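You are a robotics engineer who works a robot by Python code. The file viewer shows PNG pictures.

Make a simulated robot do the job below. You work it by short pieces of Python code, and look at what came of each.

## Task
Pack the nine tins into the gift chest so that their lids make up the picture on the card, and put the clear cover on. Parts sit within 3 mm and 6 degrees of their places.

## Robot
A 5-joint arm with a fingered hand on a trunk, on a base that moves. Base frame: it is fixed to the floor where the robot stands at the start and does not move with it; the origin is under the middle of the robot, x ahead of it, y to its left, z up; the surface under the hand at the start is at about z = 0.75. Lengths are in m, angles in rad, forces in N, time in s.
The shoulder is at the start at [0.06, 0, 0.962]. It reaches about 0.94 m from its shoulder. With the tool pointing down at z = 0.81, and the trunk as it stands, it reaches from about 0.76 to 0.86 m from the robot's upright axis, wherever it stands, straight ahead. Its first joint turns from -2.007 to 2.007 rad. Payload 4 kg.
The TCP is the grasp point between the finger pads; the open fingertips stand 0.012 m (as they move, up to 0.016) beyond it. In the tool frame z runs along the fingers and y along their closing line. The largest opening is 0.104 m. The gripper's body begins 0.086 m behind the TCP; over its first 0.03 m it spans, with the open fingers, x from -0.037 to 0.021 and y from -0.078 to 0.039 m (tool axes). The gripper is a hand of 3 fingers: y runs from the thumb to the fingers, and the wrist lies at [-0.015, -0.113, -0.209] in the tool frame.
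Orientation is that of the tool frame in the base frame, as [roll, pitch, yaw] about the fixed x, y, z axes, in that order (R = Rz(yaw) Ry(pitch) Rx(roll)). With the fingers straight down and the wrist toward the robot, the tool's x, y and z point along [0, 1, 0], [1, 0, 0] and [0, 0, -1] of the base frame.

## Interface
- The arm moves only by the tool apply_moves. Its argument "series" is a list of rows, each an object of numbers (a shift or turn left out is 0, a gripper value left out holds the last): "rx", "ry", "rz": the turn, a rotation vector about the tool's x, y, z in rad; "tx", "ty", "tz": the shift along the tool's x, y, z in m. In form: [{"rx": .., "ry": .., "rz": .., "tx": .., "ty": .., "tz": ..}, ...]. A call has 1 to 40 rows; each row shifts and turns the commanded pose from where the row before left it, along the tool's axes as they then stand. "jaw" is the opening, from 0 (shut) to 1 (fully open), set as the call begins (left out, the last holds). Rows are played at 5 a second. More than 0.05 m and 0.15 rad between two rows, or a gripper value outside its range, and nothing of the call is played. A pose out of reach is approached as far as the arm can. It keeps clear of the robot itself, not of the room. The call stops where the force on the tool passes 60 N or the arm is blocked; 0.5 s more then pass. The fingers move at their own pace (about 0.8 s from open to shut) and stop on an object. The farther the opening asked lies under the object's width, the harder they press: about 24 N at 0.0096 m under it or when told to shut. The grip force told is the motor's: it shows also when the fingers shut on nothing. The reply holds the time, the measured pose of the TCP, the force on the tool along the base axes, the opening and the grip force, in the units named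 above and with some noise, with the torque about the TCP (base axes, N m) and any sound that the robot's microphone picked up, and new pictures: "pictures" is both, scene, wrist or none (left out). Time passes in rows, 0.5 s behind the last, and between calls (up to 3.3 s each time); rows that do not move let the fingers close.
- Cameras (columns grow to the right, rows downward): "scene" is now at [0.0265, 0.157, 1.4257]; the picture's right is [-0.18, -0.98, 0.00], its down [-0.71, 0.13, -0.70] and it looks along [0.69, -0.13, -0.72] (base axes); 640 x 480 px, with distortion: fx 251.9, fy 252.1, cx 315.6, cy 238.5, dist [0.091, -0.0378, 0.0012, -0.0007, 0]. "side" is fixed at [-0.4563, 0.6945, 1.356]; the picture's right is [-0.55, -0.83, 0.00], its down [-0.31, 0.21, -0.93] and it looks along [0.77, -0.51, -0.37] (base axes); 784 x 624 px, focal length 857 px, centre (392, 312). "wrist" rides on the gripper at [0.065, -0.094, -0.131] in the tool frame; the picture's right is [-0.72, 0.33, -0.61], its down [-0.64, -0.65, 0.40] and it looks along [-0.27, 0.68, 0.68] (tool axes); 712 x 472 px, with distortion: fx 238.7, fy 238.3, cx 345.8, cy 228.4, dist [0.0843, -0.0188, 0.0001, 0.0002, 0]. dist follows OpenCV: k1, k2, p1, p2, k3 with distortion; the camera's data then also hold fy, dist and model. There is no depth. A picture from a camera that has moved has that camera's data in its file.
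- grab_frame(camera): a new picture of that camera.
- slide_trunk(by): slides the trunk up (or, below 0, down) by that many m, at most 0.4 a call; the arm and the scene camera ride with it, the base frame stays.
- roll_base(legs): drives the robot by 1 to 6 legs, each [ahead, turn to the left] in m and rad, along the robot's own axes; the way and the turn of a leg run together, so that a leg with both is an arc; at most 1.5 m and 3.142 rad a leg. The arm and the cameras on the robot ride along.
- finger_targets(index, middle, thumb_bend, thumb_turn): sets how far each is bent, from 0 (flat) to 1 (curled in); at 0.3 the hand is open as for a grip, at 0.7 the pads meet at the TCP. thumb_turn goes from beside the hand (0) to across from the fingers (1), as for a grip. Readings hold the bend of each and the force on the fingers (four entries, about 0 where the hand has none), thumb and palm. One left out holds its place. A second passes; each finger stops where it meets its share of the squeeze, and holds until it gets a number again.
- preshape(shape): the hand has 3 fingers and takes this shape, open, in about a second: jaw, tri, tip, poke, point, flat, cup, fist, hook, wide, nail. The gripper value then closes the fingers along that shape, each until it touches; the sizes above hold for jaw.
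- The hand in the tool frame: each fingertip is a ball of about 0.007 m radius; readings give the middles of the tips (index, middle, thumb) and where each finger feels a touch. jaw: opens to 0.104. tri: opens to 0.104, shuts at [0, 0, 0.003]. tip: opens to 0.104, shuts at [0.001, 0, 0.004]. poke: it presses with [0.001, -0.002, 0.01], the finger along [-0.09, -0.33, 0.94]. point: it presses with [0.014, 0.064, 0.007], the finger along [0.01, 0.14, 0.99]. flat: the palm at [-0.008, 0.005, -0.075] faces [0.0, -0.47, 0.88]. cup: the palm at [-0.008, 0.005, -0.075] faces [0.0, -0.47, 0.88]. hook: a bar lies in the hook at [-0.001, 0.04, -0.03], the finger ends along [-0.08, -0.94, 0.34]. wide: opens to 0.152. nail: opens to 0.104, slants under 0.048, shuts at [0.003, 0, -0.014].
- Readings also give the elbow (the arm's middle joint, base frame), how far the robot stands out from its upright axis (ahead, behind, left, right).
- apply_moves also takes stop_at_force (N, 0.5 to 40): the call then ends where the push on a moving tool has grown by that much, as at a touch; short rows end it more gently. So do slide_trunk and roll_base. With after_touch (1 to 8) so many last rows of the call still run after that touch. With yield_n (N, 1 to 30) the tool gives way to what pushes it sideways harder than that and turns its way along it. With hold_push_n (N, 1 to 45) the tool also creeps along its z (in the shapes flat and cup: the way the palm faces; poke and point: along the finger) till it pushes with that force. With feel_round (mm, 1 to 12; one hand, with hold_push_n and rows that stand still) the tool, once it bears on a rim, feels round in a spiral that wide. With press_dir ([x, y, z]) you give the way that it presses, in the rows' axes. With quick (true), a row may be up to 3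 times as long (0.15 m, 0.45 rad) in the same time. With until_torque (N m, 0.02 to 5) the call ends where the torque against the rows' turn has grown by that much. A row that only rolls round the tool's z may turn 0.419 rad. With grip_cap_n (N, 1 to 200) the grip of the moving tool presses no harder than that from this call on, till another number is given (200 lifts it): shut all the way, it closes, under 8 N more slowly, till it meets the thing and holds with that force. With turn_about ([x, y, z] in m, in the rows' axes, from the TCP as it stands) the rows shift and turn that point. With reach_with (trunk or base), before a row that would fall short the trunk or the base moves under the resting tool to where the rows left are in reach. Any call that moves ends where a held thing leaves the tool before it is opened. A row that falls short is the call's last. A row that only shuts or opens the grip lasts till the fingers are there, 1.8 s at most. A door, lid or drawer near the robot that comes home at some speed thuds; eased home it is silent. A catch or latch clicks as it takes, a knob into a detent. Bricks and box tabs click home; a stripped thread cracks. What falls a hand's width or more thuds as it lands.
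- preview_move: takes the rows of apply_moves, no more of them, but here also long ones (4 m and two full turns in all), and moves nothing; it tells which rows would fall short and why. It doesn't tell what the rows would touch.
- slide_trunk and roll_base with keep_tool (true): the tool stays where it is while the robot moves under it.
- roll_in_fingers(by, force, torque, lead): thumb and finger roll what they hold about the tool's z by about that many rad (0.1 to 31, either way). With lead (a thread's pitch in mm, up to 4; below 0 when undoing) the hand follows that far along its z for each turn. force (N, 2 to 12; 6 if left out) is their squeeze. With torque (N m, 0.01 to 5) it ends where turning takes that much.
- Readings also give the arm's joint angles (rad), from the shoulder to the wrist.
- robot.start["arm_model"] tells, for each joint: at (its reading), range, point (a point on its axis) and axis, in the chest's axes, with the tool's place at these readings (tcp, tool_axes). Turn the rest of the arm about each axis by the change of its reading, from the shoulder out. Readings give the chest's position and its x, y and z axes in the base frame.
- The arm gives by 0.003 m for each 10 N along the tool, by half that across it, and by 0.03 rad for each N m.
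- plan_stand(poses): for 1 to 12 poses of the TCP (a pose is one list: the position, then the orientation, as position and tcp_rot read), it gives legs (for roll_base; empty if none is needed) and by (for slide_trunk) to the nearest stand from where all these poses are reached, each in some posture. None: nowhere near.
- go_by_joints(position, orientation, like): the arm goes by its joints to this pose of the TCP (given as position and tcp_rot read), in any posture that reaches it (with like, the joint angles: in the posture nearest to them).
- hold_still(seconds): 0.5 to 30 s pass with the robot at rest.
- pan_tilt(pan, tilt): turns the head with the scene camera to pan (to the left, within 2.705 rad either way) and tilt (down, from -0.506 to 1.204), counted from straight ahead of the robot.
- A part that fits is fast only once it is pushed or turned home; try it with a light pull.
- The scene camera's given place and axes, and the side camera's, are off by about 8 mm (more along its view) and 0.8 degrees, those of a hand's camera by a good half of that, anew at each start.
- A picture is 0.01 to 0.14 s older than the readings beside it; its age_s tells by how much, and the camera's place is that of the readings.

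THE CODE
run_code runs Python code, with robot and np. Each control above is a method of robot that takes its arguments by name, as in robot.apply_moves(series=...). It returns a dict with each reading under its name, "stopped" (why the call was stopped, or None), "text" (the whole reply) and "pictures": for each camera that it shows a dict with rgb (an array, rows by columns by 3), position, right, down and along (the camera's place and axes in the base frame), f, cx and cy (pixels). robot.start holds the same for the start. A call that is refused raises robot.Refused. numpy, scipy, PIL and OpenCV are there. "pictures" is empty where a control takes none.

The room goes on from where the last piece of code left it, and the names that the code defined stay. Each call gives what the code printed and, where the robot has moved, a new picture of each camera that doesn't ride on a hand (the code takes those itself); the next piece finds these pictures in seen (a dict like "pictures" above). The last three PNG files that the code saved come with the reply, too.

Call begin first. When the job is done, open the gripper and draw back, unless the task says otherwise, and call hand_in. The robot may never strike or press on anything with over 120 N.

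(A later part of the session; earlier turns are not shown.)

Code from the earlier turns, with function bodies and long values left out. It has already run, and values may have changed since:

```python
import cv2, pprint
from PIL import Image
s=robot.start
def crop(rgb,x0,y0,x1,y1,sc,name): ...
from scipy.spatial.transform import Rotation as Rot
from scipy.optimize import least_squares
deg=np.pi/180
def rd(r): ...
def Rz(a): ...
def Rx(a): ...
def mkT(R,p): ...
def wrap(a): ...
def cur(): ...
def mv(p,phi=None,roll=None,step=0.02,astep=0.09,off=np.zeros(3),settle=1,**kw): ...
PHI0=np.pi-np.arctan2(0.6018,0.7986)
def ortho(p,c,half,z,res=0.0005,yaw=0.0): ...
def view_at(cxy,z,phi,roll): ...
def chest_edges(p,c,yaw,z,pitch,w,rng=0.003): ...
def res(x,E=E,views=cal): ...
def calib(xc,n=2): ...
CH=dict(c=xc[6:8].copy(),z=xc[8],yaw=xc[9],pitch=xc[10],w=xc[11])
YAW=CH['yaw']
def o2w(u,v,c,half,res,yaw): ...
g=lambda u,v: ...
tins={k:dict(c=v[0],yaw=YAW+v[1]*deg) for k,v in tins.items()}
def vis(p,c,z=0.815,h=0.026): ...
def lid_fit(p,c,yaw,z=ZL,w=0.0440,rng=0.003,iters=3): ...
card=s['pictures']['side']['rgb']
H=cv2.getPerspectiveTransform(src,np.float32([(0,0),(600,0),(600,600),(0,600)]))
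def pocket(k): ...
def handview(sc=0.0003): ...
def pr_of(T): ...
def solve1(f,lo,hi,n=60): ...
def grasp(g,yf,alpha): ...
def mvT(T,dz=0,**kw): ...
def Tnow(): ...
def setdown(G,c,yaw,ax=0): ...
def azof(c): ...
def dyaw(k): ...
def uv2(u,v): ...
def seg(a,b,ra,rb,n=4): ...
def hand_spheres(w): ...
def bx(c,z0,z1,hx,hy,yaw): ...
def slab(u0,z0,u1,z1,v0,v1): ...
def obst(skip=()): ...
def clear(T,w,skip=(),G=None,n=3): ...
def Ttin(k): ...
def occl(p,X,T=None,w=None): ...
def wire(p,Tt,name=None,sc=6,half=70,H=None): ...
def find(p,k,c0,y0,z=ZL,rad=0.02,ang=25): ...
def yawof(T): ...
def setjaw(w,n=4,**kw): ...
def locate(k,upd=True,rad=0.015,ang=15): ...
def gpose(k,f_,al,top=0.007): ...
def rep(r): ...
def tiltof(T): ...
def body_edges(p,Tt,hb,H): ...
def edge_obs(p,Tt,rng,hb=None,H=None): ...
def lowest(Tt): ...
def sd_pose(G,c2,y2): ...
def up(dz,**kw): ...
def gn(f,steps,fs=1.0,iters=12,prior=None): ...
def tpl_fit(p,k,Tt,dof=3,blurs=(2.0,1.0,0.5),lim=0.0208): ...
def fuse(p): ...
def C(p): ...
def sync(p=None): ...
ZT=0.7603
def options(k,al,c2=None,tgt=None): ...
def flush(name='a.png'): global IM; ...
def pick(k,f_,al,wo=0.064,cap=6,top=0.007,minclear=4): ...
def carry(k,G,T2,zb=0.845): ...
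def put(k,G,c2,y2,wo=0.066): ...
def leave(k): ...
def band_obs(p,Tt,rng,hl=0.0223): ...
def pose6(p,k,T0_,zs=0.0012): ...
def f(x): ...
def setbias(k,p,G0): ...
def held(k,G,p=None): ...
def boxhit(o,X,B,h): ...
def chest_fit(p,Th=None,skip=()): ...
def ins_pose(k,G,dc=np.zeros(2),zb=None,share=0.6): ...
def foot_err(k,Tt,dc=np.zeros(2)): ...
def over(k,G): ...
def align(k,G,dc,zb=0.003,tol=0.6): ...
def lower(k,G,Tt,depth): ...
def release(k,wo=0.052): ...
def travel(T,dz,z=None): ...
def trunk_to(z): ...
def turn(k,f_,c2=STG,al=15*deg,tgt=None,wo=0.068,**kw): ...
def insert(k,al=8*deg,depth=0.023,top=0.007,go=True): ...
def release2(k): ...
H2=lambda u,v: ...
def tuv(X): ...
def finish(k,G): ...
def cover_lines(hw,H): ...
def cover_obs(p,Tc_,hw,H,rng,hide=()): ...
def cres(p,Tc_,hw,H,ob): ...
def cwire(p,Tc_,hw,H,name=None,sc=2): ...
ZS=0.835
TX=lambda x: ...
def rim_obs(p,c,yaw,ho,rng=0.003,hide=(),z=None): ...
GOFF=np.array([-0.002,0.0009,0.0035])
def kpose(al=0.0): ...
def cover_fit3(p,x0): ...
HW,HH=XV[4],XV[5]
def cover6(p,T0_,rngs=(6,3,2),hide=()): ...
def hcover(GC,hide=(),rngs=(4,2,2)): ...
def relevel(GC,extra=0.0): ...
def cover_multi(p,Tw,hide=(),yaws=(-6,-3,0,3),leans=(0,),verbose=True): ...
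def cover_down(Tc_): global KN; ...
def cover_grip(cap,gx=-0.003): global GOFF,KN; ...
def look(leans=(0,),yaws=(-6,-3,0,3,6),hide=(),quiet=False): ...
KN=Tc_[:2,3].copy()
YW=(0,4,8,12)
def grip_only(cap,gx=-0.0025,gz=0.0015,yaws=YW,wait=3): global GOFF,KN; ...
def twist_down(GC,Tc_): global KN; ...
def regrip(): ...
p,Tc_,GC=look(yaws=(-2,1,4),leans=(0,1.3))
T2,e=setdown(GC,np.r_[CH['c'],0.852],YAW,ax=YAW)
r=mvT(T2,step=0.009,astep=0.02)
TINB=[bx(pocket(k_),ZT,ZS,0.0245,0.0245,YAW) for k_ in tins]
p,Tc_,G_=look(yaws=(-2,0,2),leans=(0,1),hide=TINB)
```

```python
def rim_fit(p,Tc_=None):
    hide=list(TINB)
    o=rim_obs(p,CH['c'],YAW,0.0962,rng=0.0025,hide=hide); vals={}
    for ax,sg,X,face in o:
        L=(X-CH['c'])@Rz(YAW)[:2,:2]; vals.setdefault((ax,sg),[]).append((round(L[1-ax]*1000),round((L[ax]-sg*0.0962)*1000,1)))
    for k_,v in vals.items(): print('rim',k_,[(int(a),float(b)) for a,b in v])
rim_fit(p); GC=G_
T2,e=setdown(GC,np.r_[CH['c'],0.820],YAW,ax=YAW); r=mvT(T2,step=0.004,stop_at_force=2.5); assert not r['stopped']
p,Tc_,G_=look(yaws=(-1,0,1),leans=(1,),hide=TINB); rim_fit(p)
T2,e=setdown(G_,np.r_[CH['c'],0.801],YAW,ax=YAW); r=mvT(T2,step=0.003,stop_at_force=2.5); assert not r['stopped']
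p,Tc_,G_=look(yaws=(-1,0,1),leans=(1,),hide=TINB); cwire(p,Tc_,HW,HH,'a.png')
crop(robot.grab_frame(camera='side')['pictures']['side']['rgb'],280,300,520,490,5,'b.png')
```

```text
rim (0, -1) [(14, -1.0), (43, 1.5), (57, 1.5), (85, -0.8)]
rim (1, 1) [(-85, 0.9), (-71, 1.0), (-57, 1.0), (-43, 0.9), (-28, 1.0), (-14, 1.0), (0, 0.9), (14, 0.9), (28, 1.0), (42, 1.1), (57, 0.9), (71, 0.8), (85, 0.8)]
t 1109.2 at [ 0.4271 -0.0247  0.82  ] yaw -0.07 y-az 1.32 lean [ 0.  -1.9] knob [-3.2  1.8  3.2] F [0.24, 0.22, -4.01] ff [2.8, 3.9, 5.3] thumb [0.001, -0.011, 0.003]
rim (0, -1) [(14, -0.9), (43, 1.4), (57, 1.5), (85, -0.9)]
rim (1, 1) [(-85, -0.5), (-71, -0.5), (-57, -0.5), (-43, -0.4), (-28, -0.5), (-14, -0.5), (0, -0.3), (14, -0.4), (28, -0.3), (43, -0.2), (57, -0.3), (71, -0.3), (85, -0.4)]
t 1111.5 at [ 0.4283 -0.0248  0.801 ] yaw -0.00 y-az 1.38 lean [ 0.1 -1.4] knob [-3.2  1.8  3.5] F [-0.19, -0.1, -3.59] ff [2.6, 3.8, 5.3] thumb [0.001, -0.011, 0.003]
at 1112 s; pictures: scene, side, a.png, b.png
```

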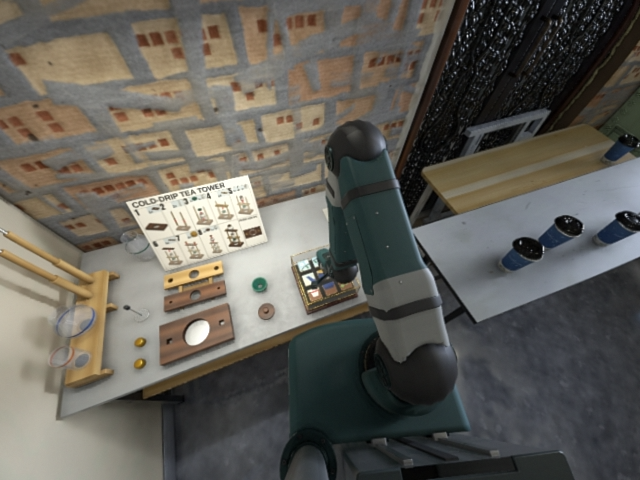

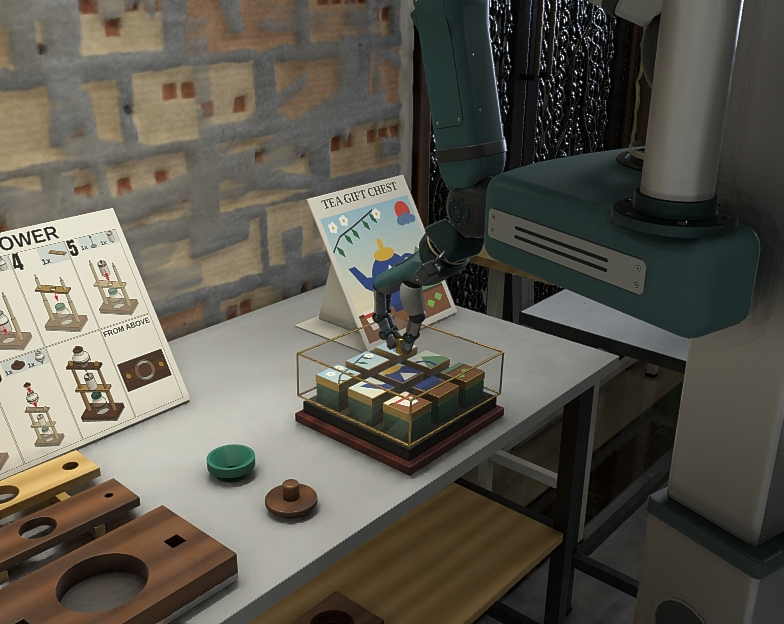

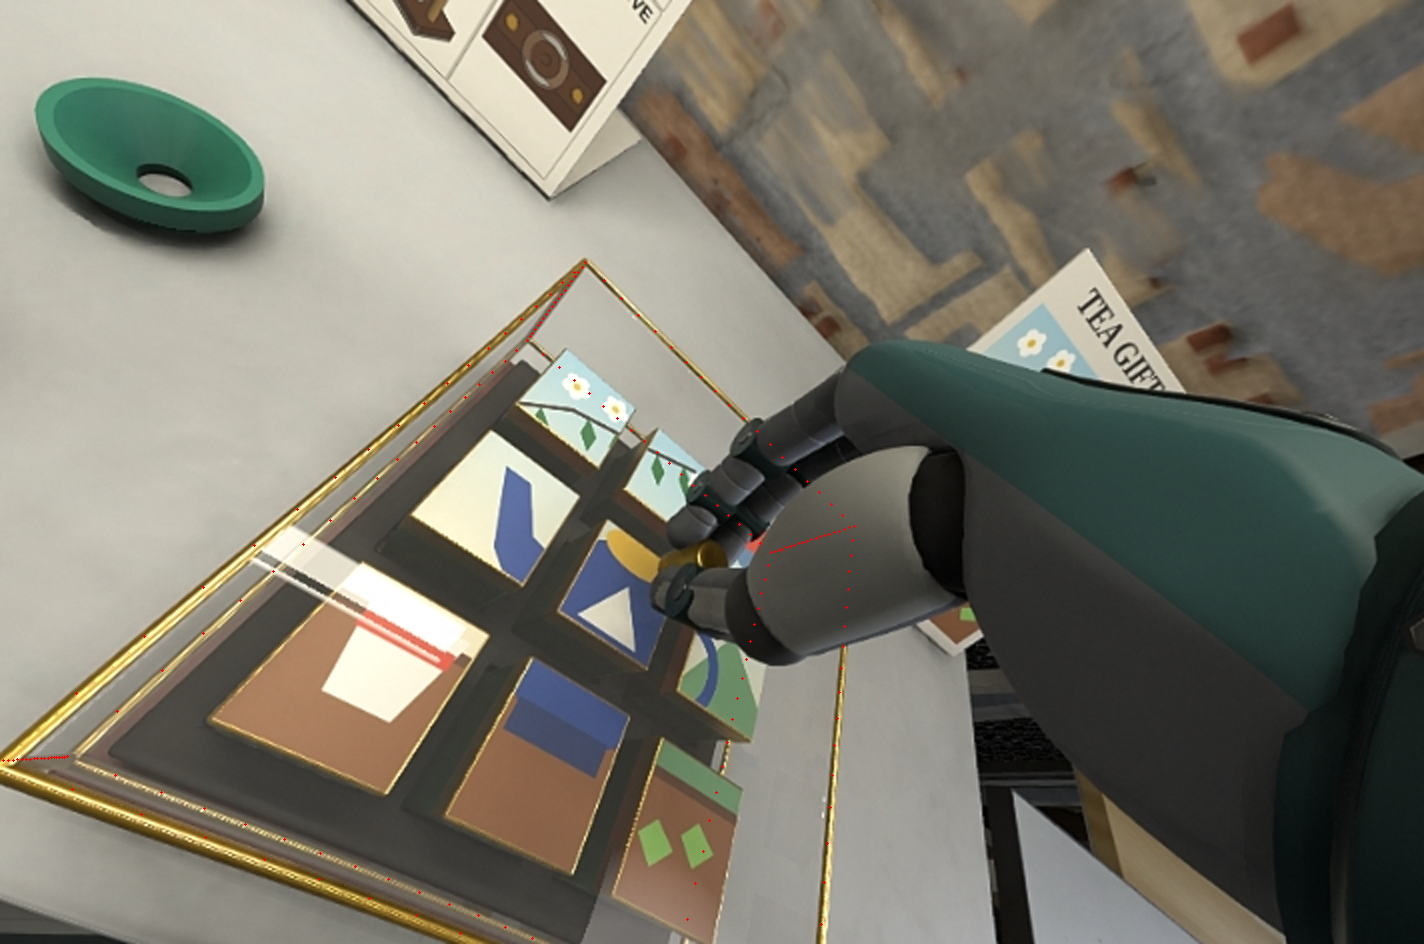

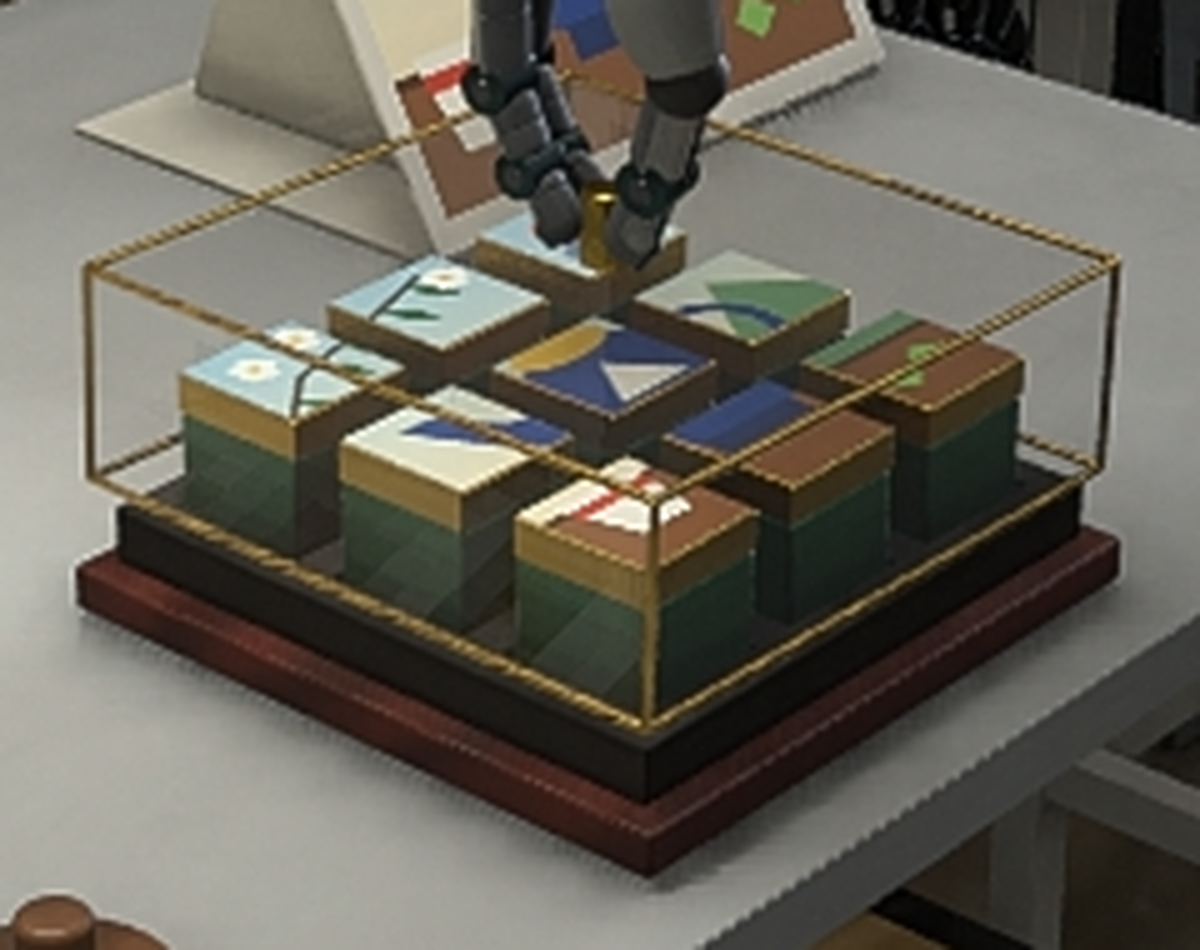

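```python
d=(CH['c']-Tc_[:2,3])*0.7
r=mv(cur()[0]+np.r_[d,-0.003],step=0.002)
r=up(-0.012,step=0.001,stop_at_force=2.5); p,Tc_,G_=look(yaws=(-1,0,1),leans=(0,1),hide=TINB)
print(r['stopped'])
if not r['stopped']:
    r=mv(cur()[0]+np.r_[uv2(0,0.001),-0.003],step=0.001,stop_at_force=3)
    r=up(-0.009,step=0.001,stop_at_force=4.5); robot.hold_still(seconds=0.5); p,Tc_,G_=look(yaws=(-1,0,1),leans=(0,1),hide=TINB)
cwire(p,Tc_,HW,HH,'a.png')
crop(robot.grab_frame(camera='side')['pictures']['side']['rgb'],280,300,520,490,5,'b.png')
```

```text
t 1115.8 at [ 0.4292 -0.0257  0.7869] yaw -0.15 y-az 1.38 lean [ 0.3 -1.9] knob [-3.3  1.9  3.5] F [-0.18, 0.08, -3.45] ff [2.6, 3.8, 5.3] thumb [0.001, -0.011, 0.003]
None
STOPPED stopped in row 10: the force on the tool changed by as much as was asked; the commanded pose now lies on the row's line, as far along as the tool got
t 1120.8 at [ 0.4273 -0.0258  0.7779] yaw -0.11 y-az 1.43 lean [-0.3  0. ] knob [-3.2  0.5  3.4] F [-0.09, -0.17, -1.44] ff [2.8, 4.0, 5.8] thumb [0.001, -0.011, 0.003]
at 1121 s; pictures: scene, side, a.png, b.png
```

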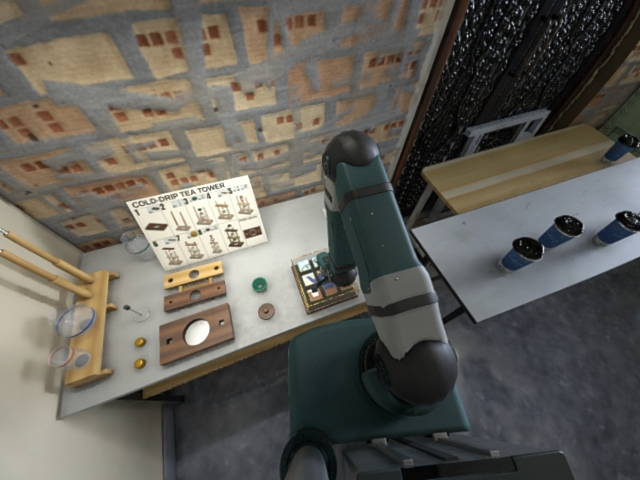

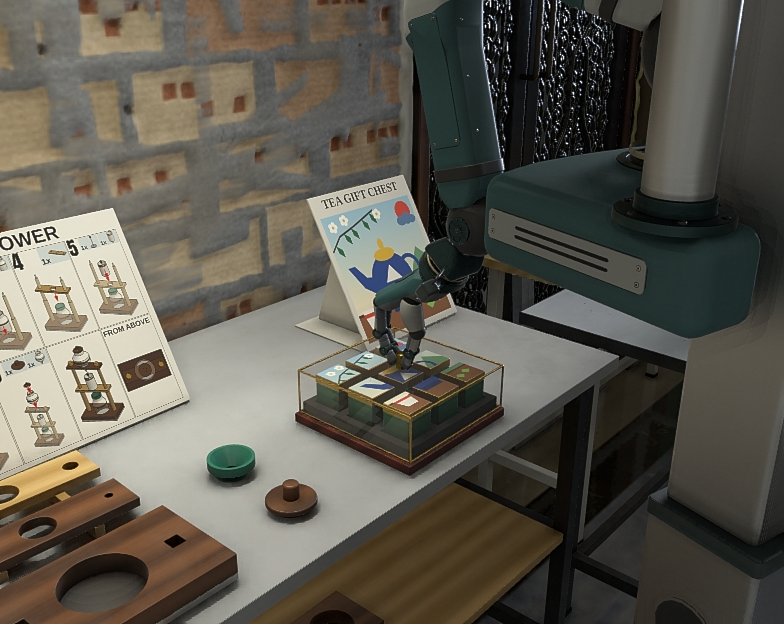

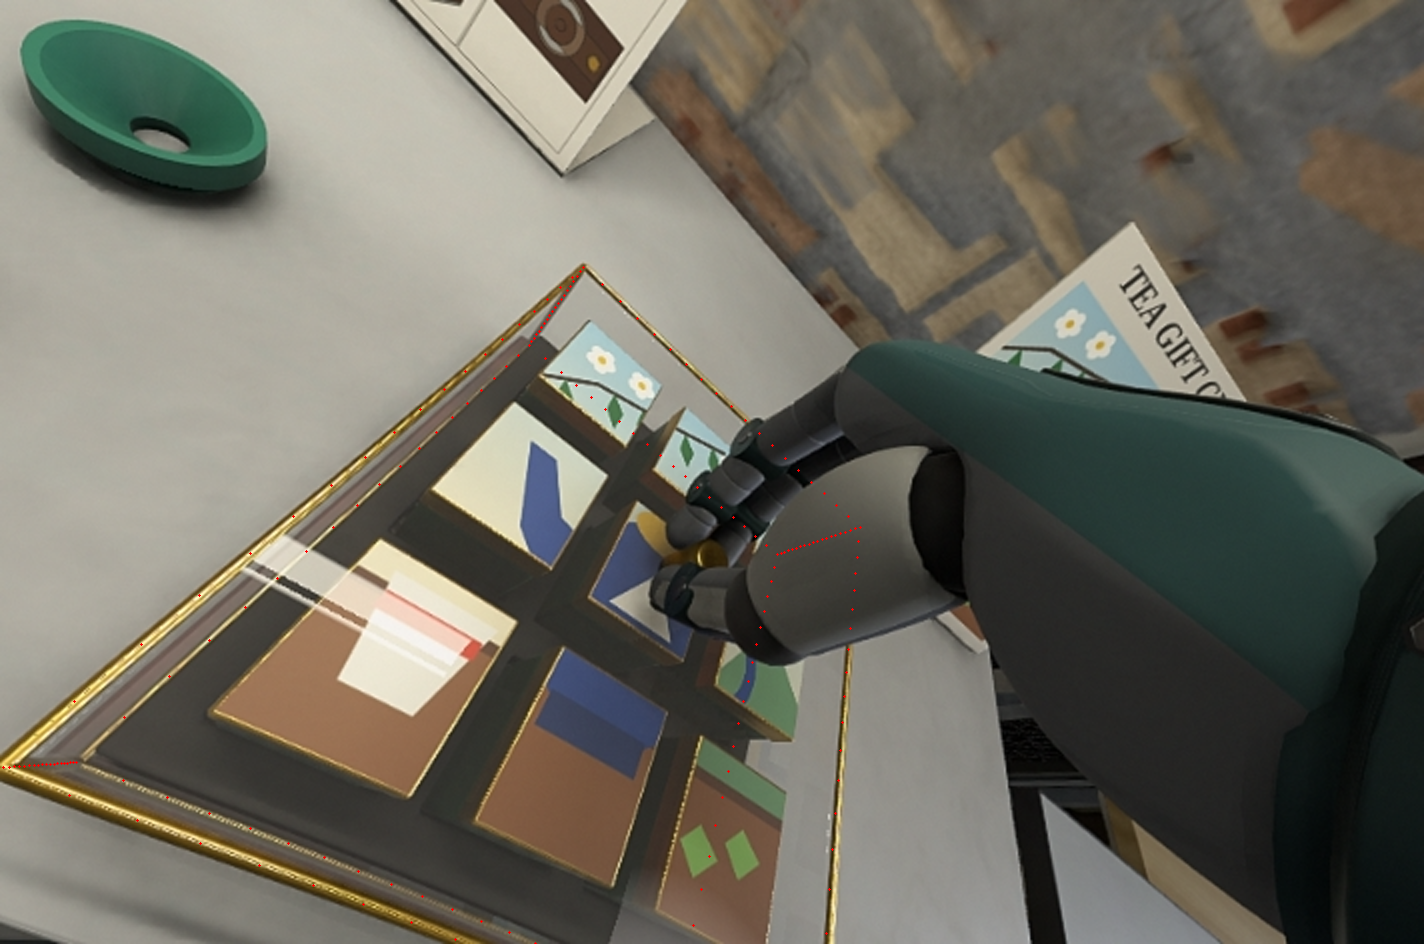

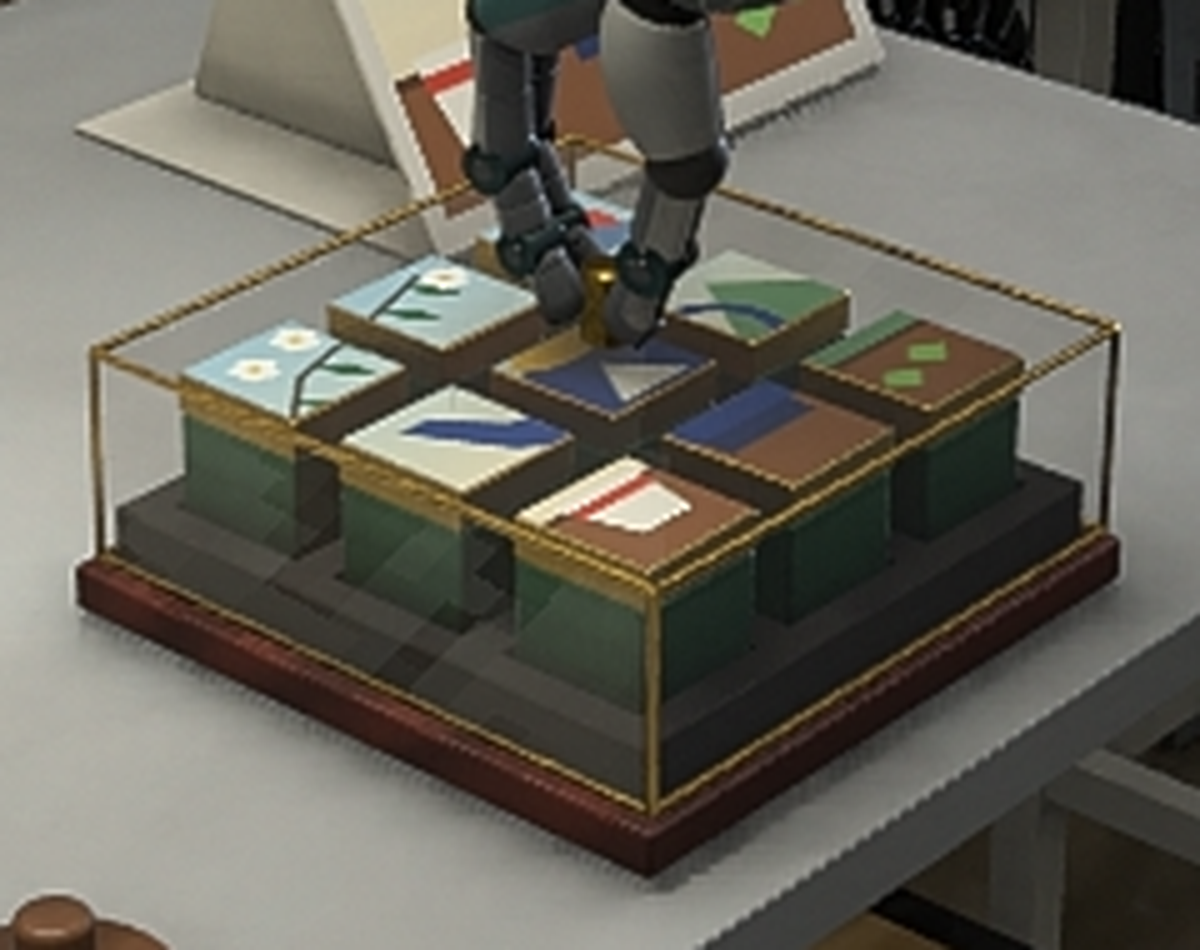

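```python
setjaw(0.017,n=5); r=setjaw(0.04,n=4); rep(r)
r=up(0.03,step=0.005,stop_at_force=3); assert not r['stopped']
r=up(0.04,step=0.01)
mv([0.45,0.05,0.95],np.pi-0.2,0); setjaw(0.104)
V=[C(view_at(c_,z_,ph_,0)) for c_,z_,ph_ in (((0.42,0.087),1.12,np.pi-0.1),((0.45,-0.03),1.11,np.pi-0.1),((0.36,0.04),1.11,np.pi-0.1))]
x=np.r_[CH['c'],0.778,YAW,HW,HH]; hid=TINB+[bx(CH['c'],ZT,CH['z'],0.0965,0.0965,YAW)]
TY=lambda y: mkT(Rz(YAW)@Rot.from_rotvec(y[3:]).as_matrix(),y[:3]); y=np.r_[CH['c'],0.778,0,0,0]
for rng in (3,2):
    O=[cover_obs(q,TY(y),HW,HH,rng,hide=hid) for q in V]
    so=least_squares(lambda y:np.concatenate([cres(q,TY(y),HW,HH,o) for q,o in zip(V,O) if o]),y,loss='cauchy',f_scale=0.5,x_scale=[1e-3]*3+[1e-2]*3); y=so.x
print('cover off (mm)',(y[:2]-CH['c'])@Rz(YAW)[:2,:2]*1000,'rim z',y[2],'rot deg',y[3:]/deg,[len(o) for o in O])
for k_ in tins:
    o=[]
    for q in V:
        if vis(q,pocket(k_),ZS): o.append(tpl_fit(q,k_,mkT(Rz(YAW),[*pocket(k_),ZS]),blurs=(1.2,0.6))[0])
    print(k_,[(np.round((T_[:2,3]-pocket(k_))@Rz(YAW)[:2,:2]*1000,1).tolist(),round(float(wrap(yawof(T_)-YAW)/deg),1)) for T_ in o])
Image.fromarray(np.hstack([ortho(V[0],CH['c'],0.12,ZS,res=0.0004,yaw=YAW)[:600,:600],cv2.warpPerspective(card,H,(600,600),flags=cv2.INTER_CUBIC)[:ortho(V[0],CH['c'],0.12,ZS,res=0.0004,yaw=YAW).shape[0]]])).save('a.png')
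mv([0.50,-0.05,1.0],np.pi-0.2,0); r=mv([0.52,-0.25,1.08],PHI0+0.2,0); rep(r)
now=robot.grab_frame(camera='side')['pictures']['side']['rgb']
crop(np.vstack([s['pictures']['side']['rgb'][170:624,0:640],now[170:624,0:640]]),0,0,640,908,1.4,'b.png')
```

```text
{'time_s': 1123.7, 'position': [0.4172, 0.0891, 0.8577], 'force': [0.4, 1.0, -0.3], 'grip_width': 0.0403, 'gripper_force': 0.1, 'finger forces': [0.0, 0.0, 0.1, 0.0, 0.0, 0.0], 'fingertips': [[0.0051, 0.0271, 0.0041], [-0.0111, 0.027, 0.0043], [-0.0003, -0.0275, 0.003]], 'stopped': None}
cover off (mm) [-0.3225 -1.9171] rim z 0.7789247537219018 rot deg [-0.3395  0.3005 -0.1295] [71, 25, 88]
foot [([0.3, 0.0], 0.4), ([0.0, -0.2], 0.5), ([-0.1, -1.0], 0.3)]
spout [([0.6, -0.8], -0.4), ([0.5, -1.5], 0.8)]
branch [([0.9, 1.3], 0.3), ([1.2, 1.2], 0.4), ([1.2, 0.3], 0.5)]
flow [([0.8, -1.0], 0.2), ([0.8, -1.5], 0.2)]
cup [([-1.0, -0.5], 0.1), ([-1.4, -1.3], 0.1)]
handle [([-0.2, 1.8], 0.2), ([-0.2, 1.5], 0.2), ([-0.3, 0.5], 0.4)]
pot [([0.4, 0.7], 0.1), ([-0.0, 0.5], 0.6), ([-1.2, 0.0], -2.1)]
sun [([1.4, -0.8], 0.3), ([1.2, -1.8], 0.0)]
leaf [([0.1, 1.4], -0.6), ([-0.1, 1.0], -0.7), ([-0.3, -0.1], -0.6)]
{'time_s': 1152.0, 'position': [0.5214, -0.2493, 1.0818], 'force': [0.0, 0.2, 0.2], 'grip_width': 0.0973, 'gripper_force': 0.0, 'finger forces': [0.0, 0.0, 0.1, 0.1, 0.0, 0.0], 'fingertips': [[0.006, 0.0577, 0.0034], [-0.0103, 0.0592, 0.0028], [0.0009, -0.0599, 0.0009]], 'stopped': None}
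at 1153 s; pictures: scene, side, a.png, b.png
```

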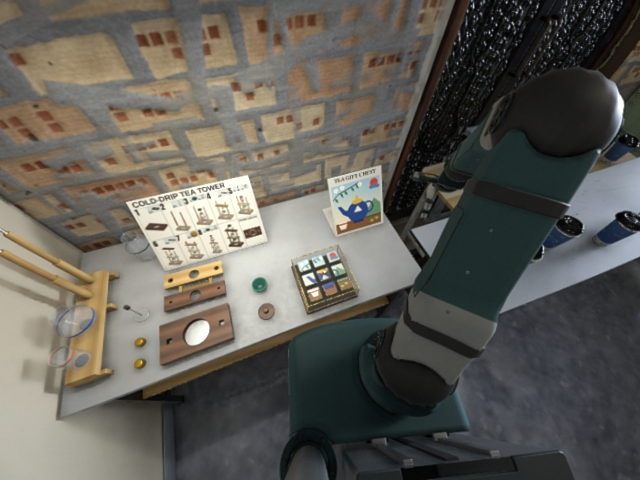

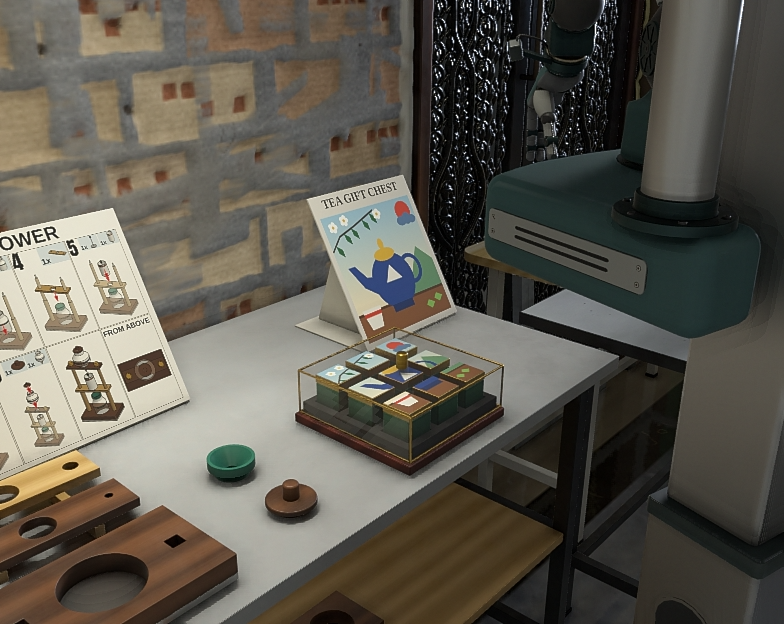

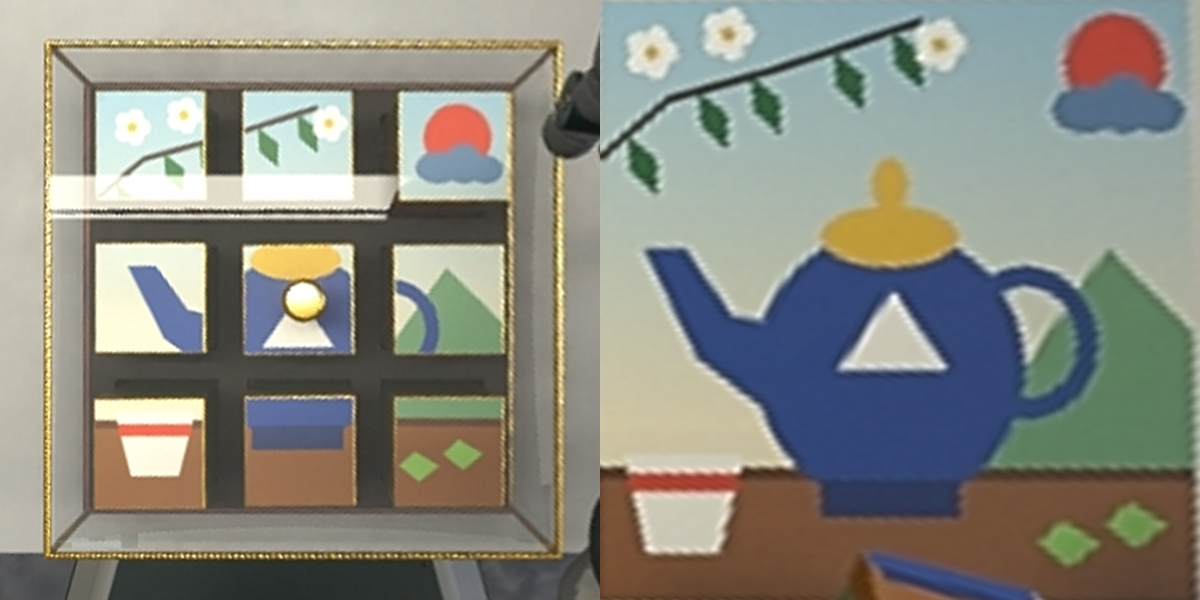

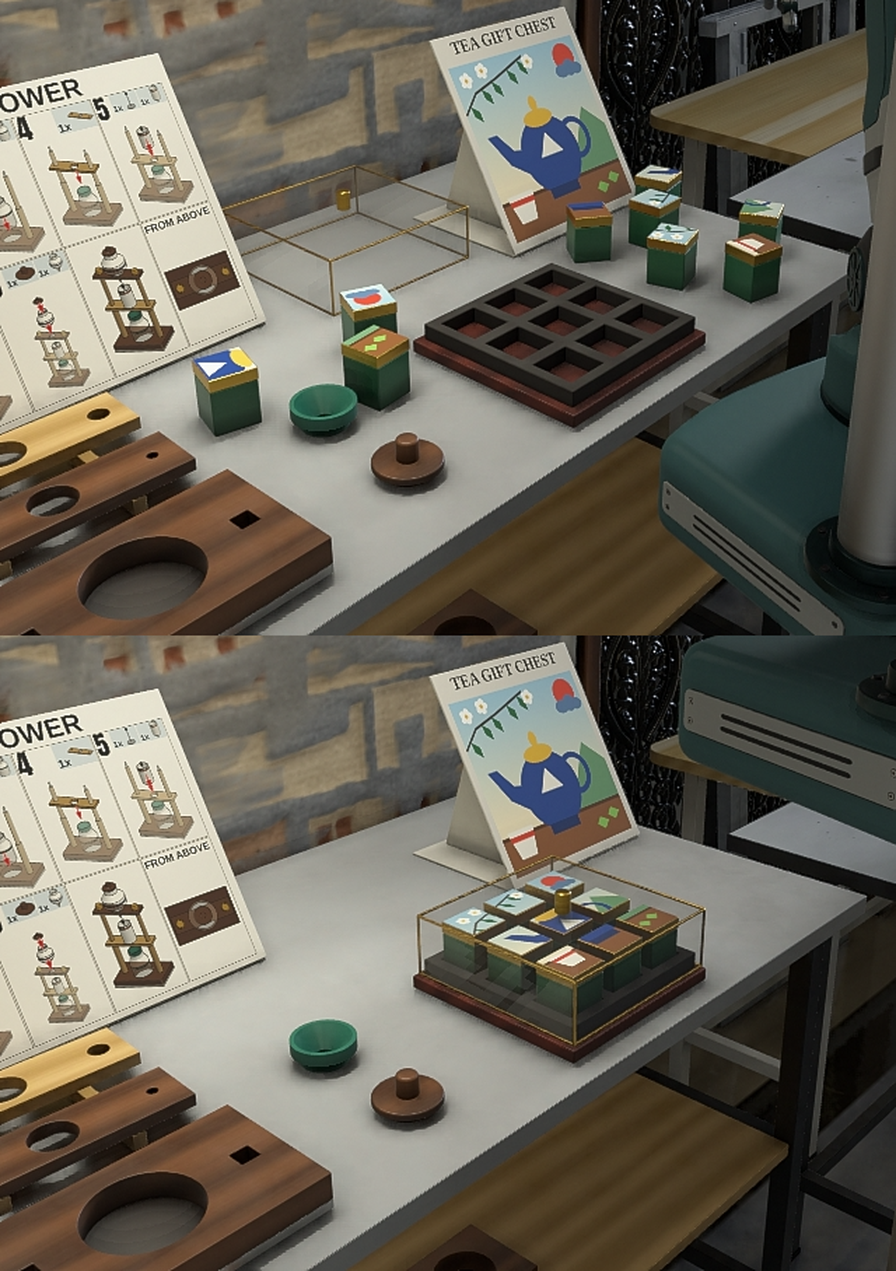

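Request:
hand_in()

```text
Handed in.
```

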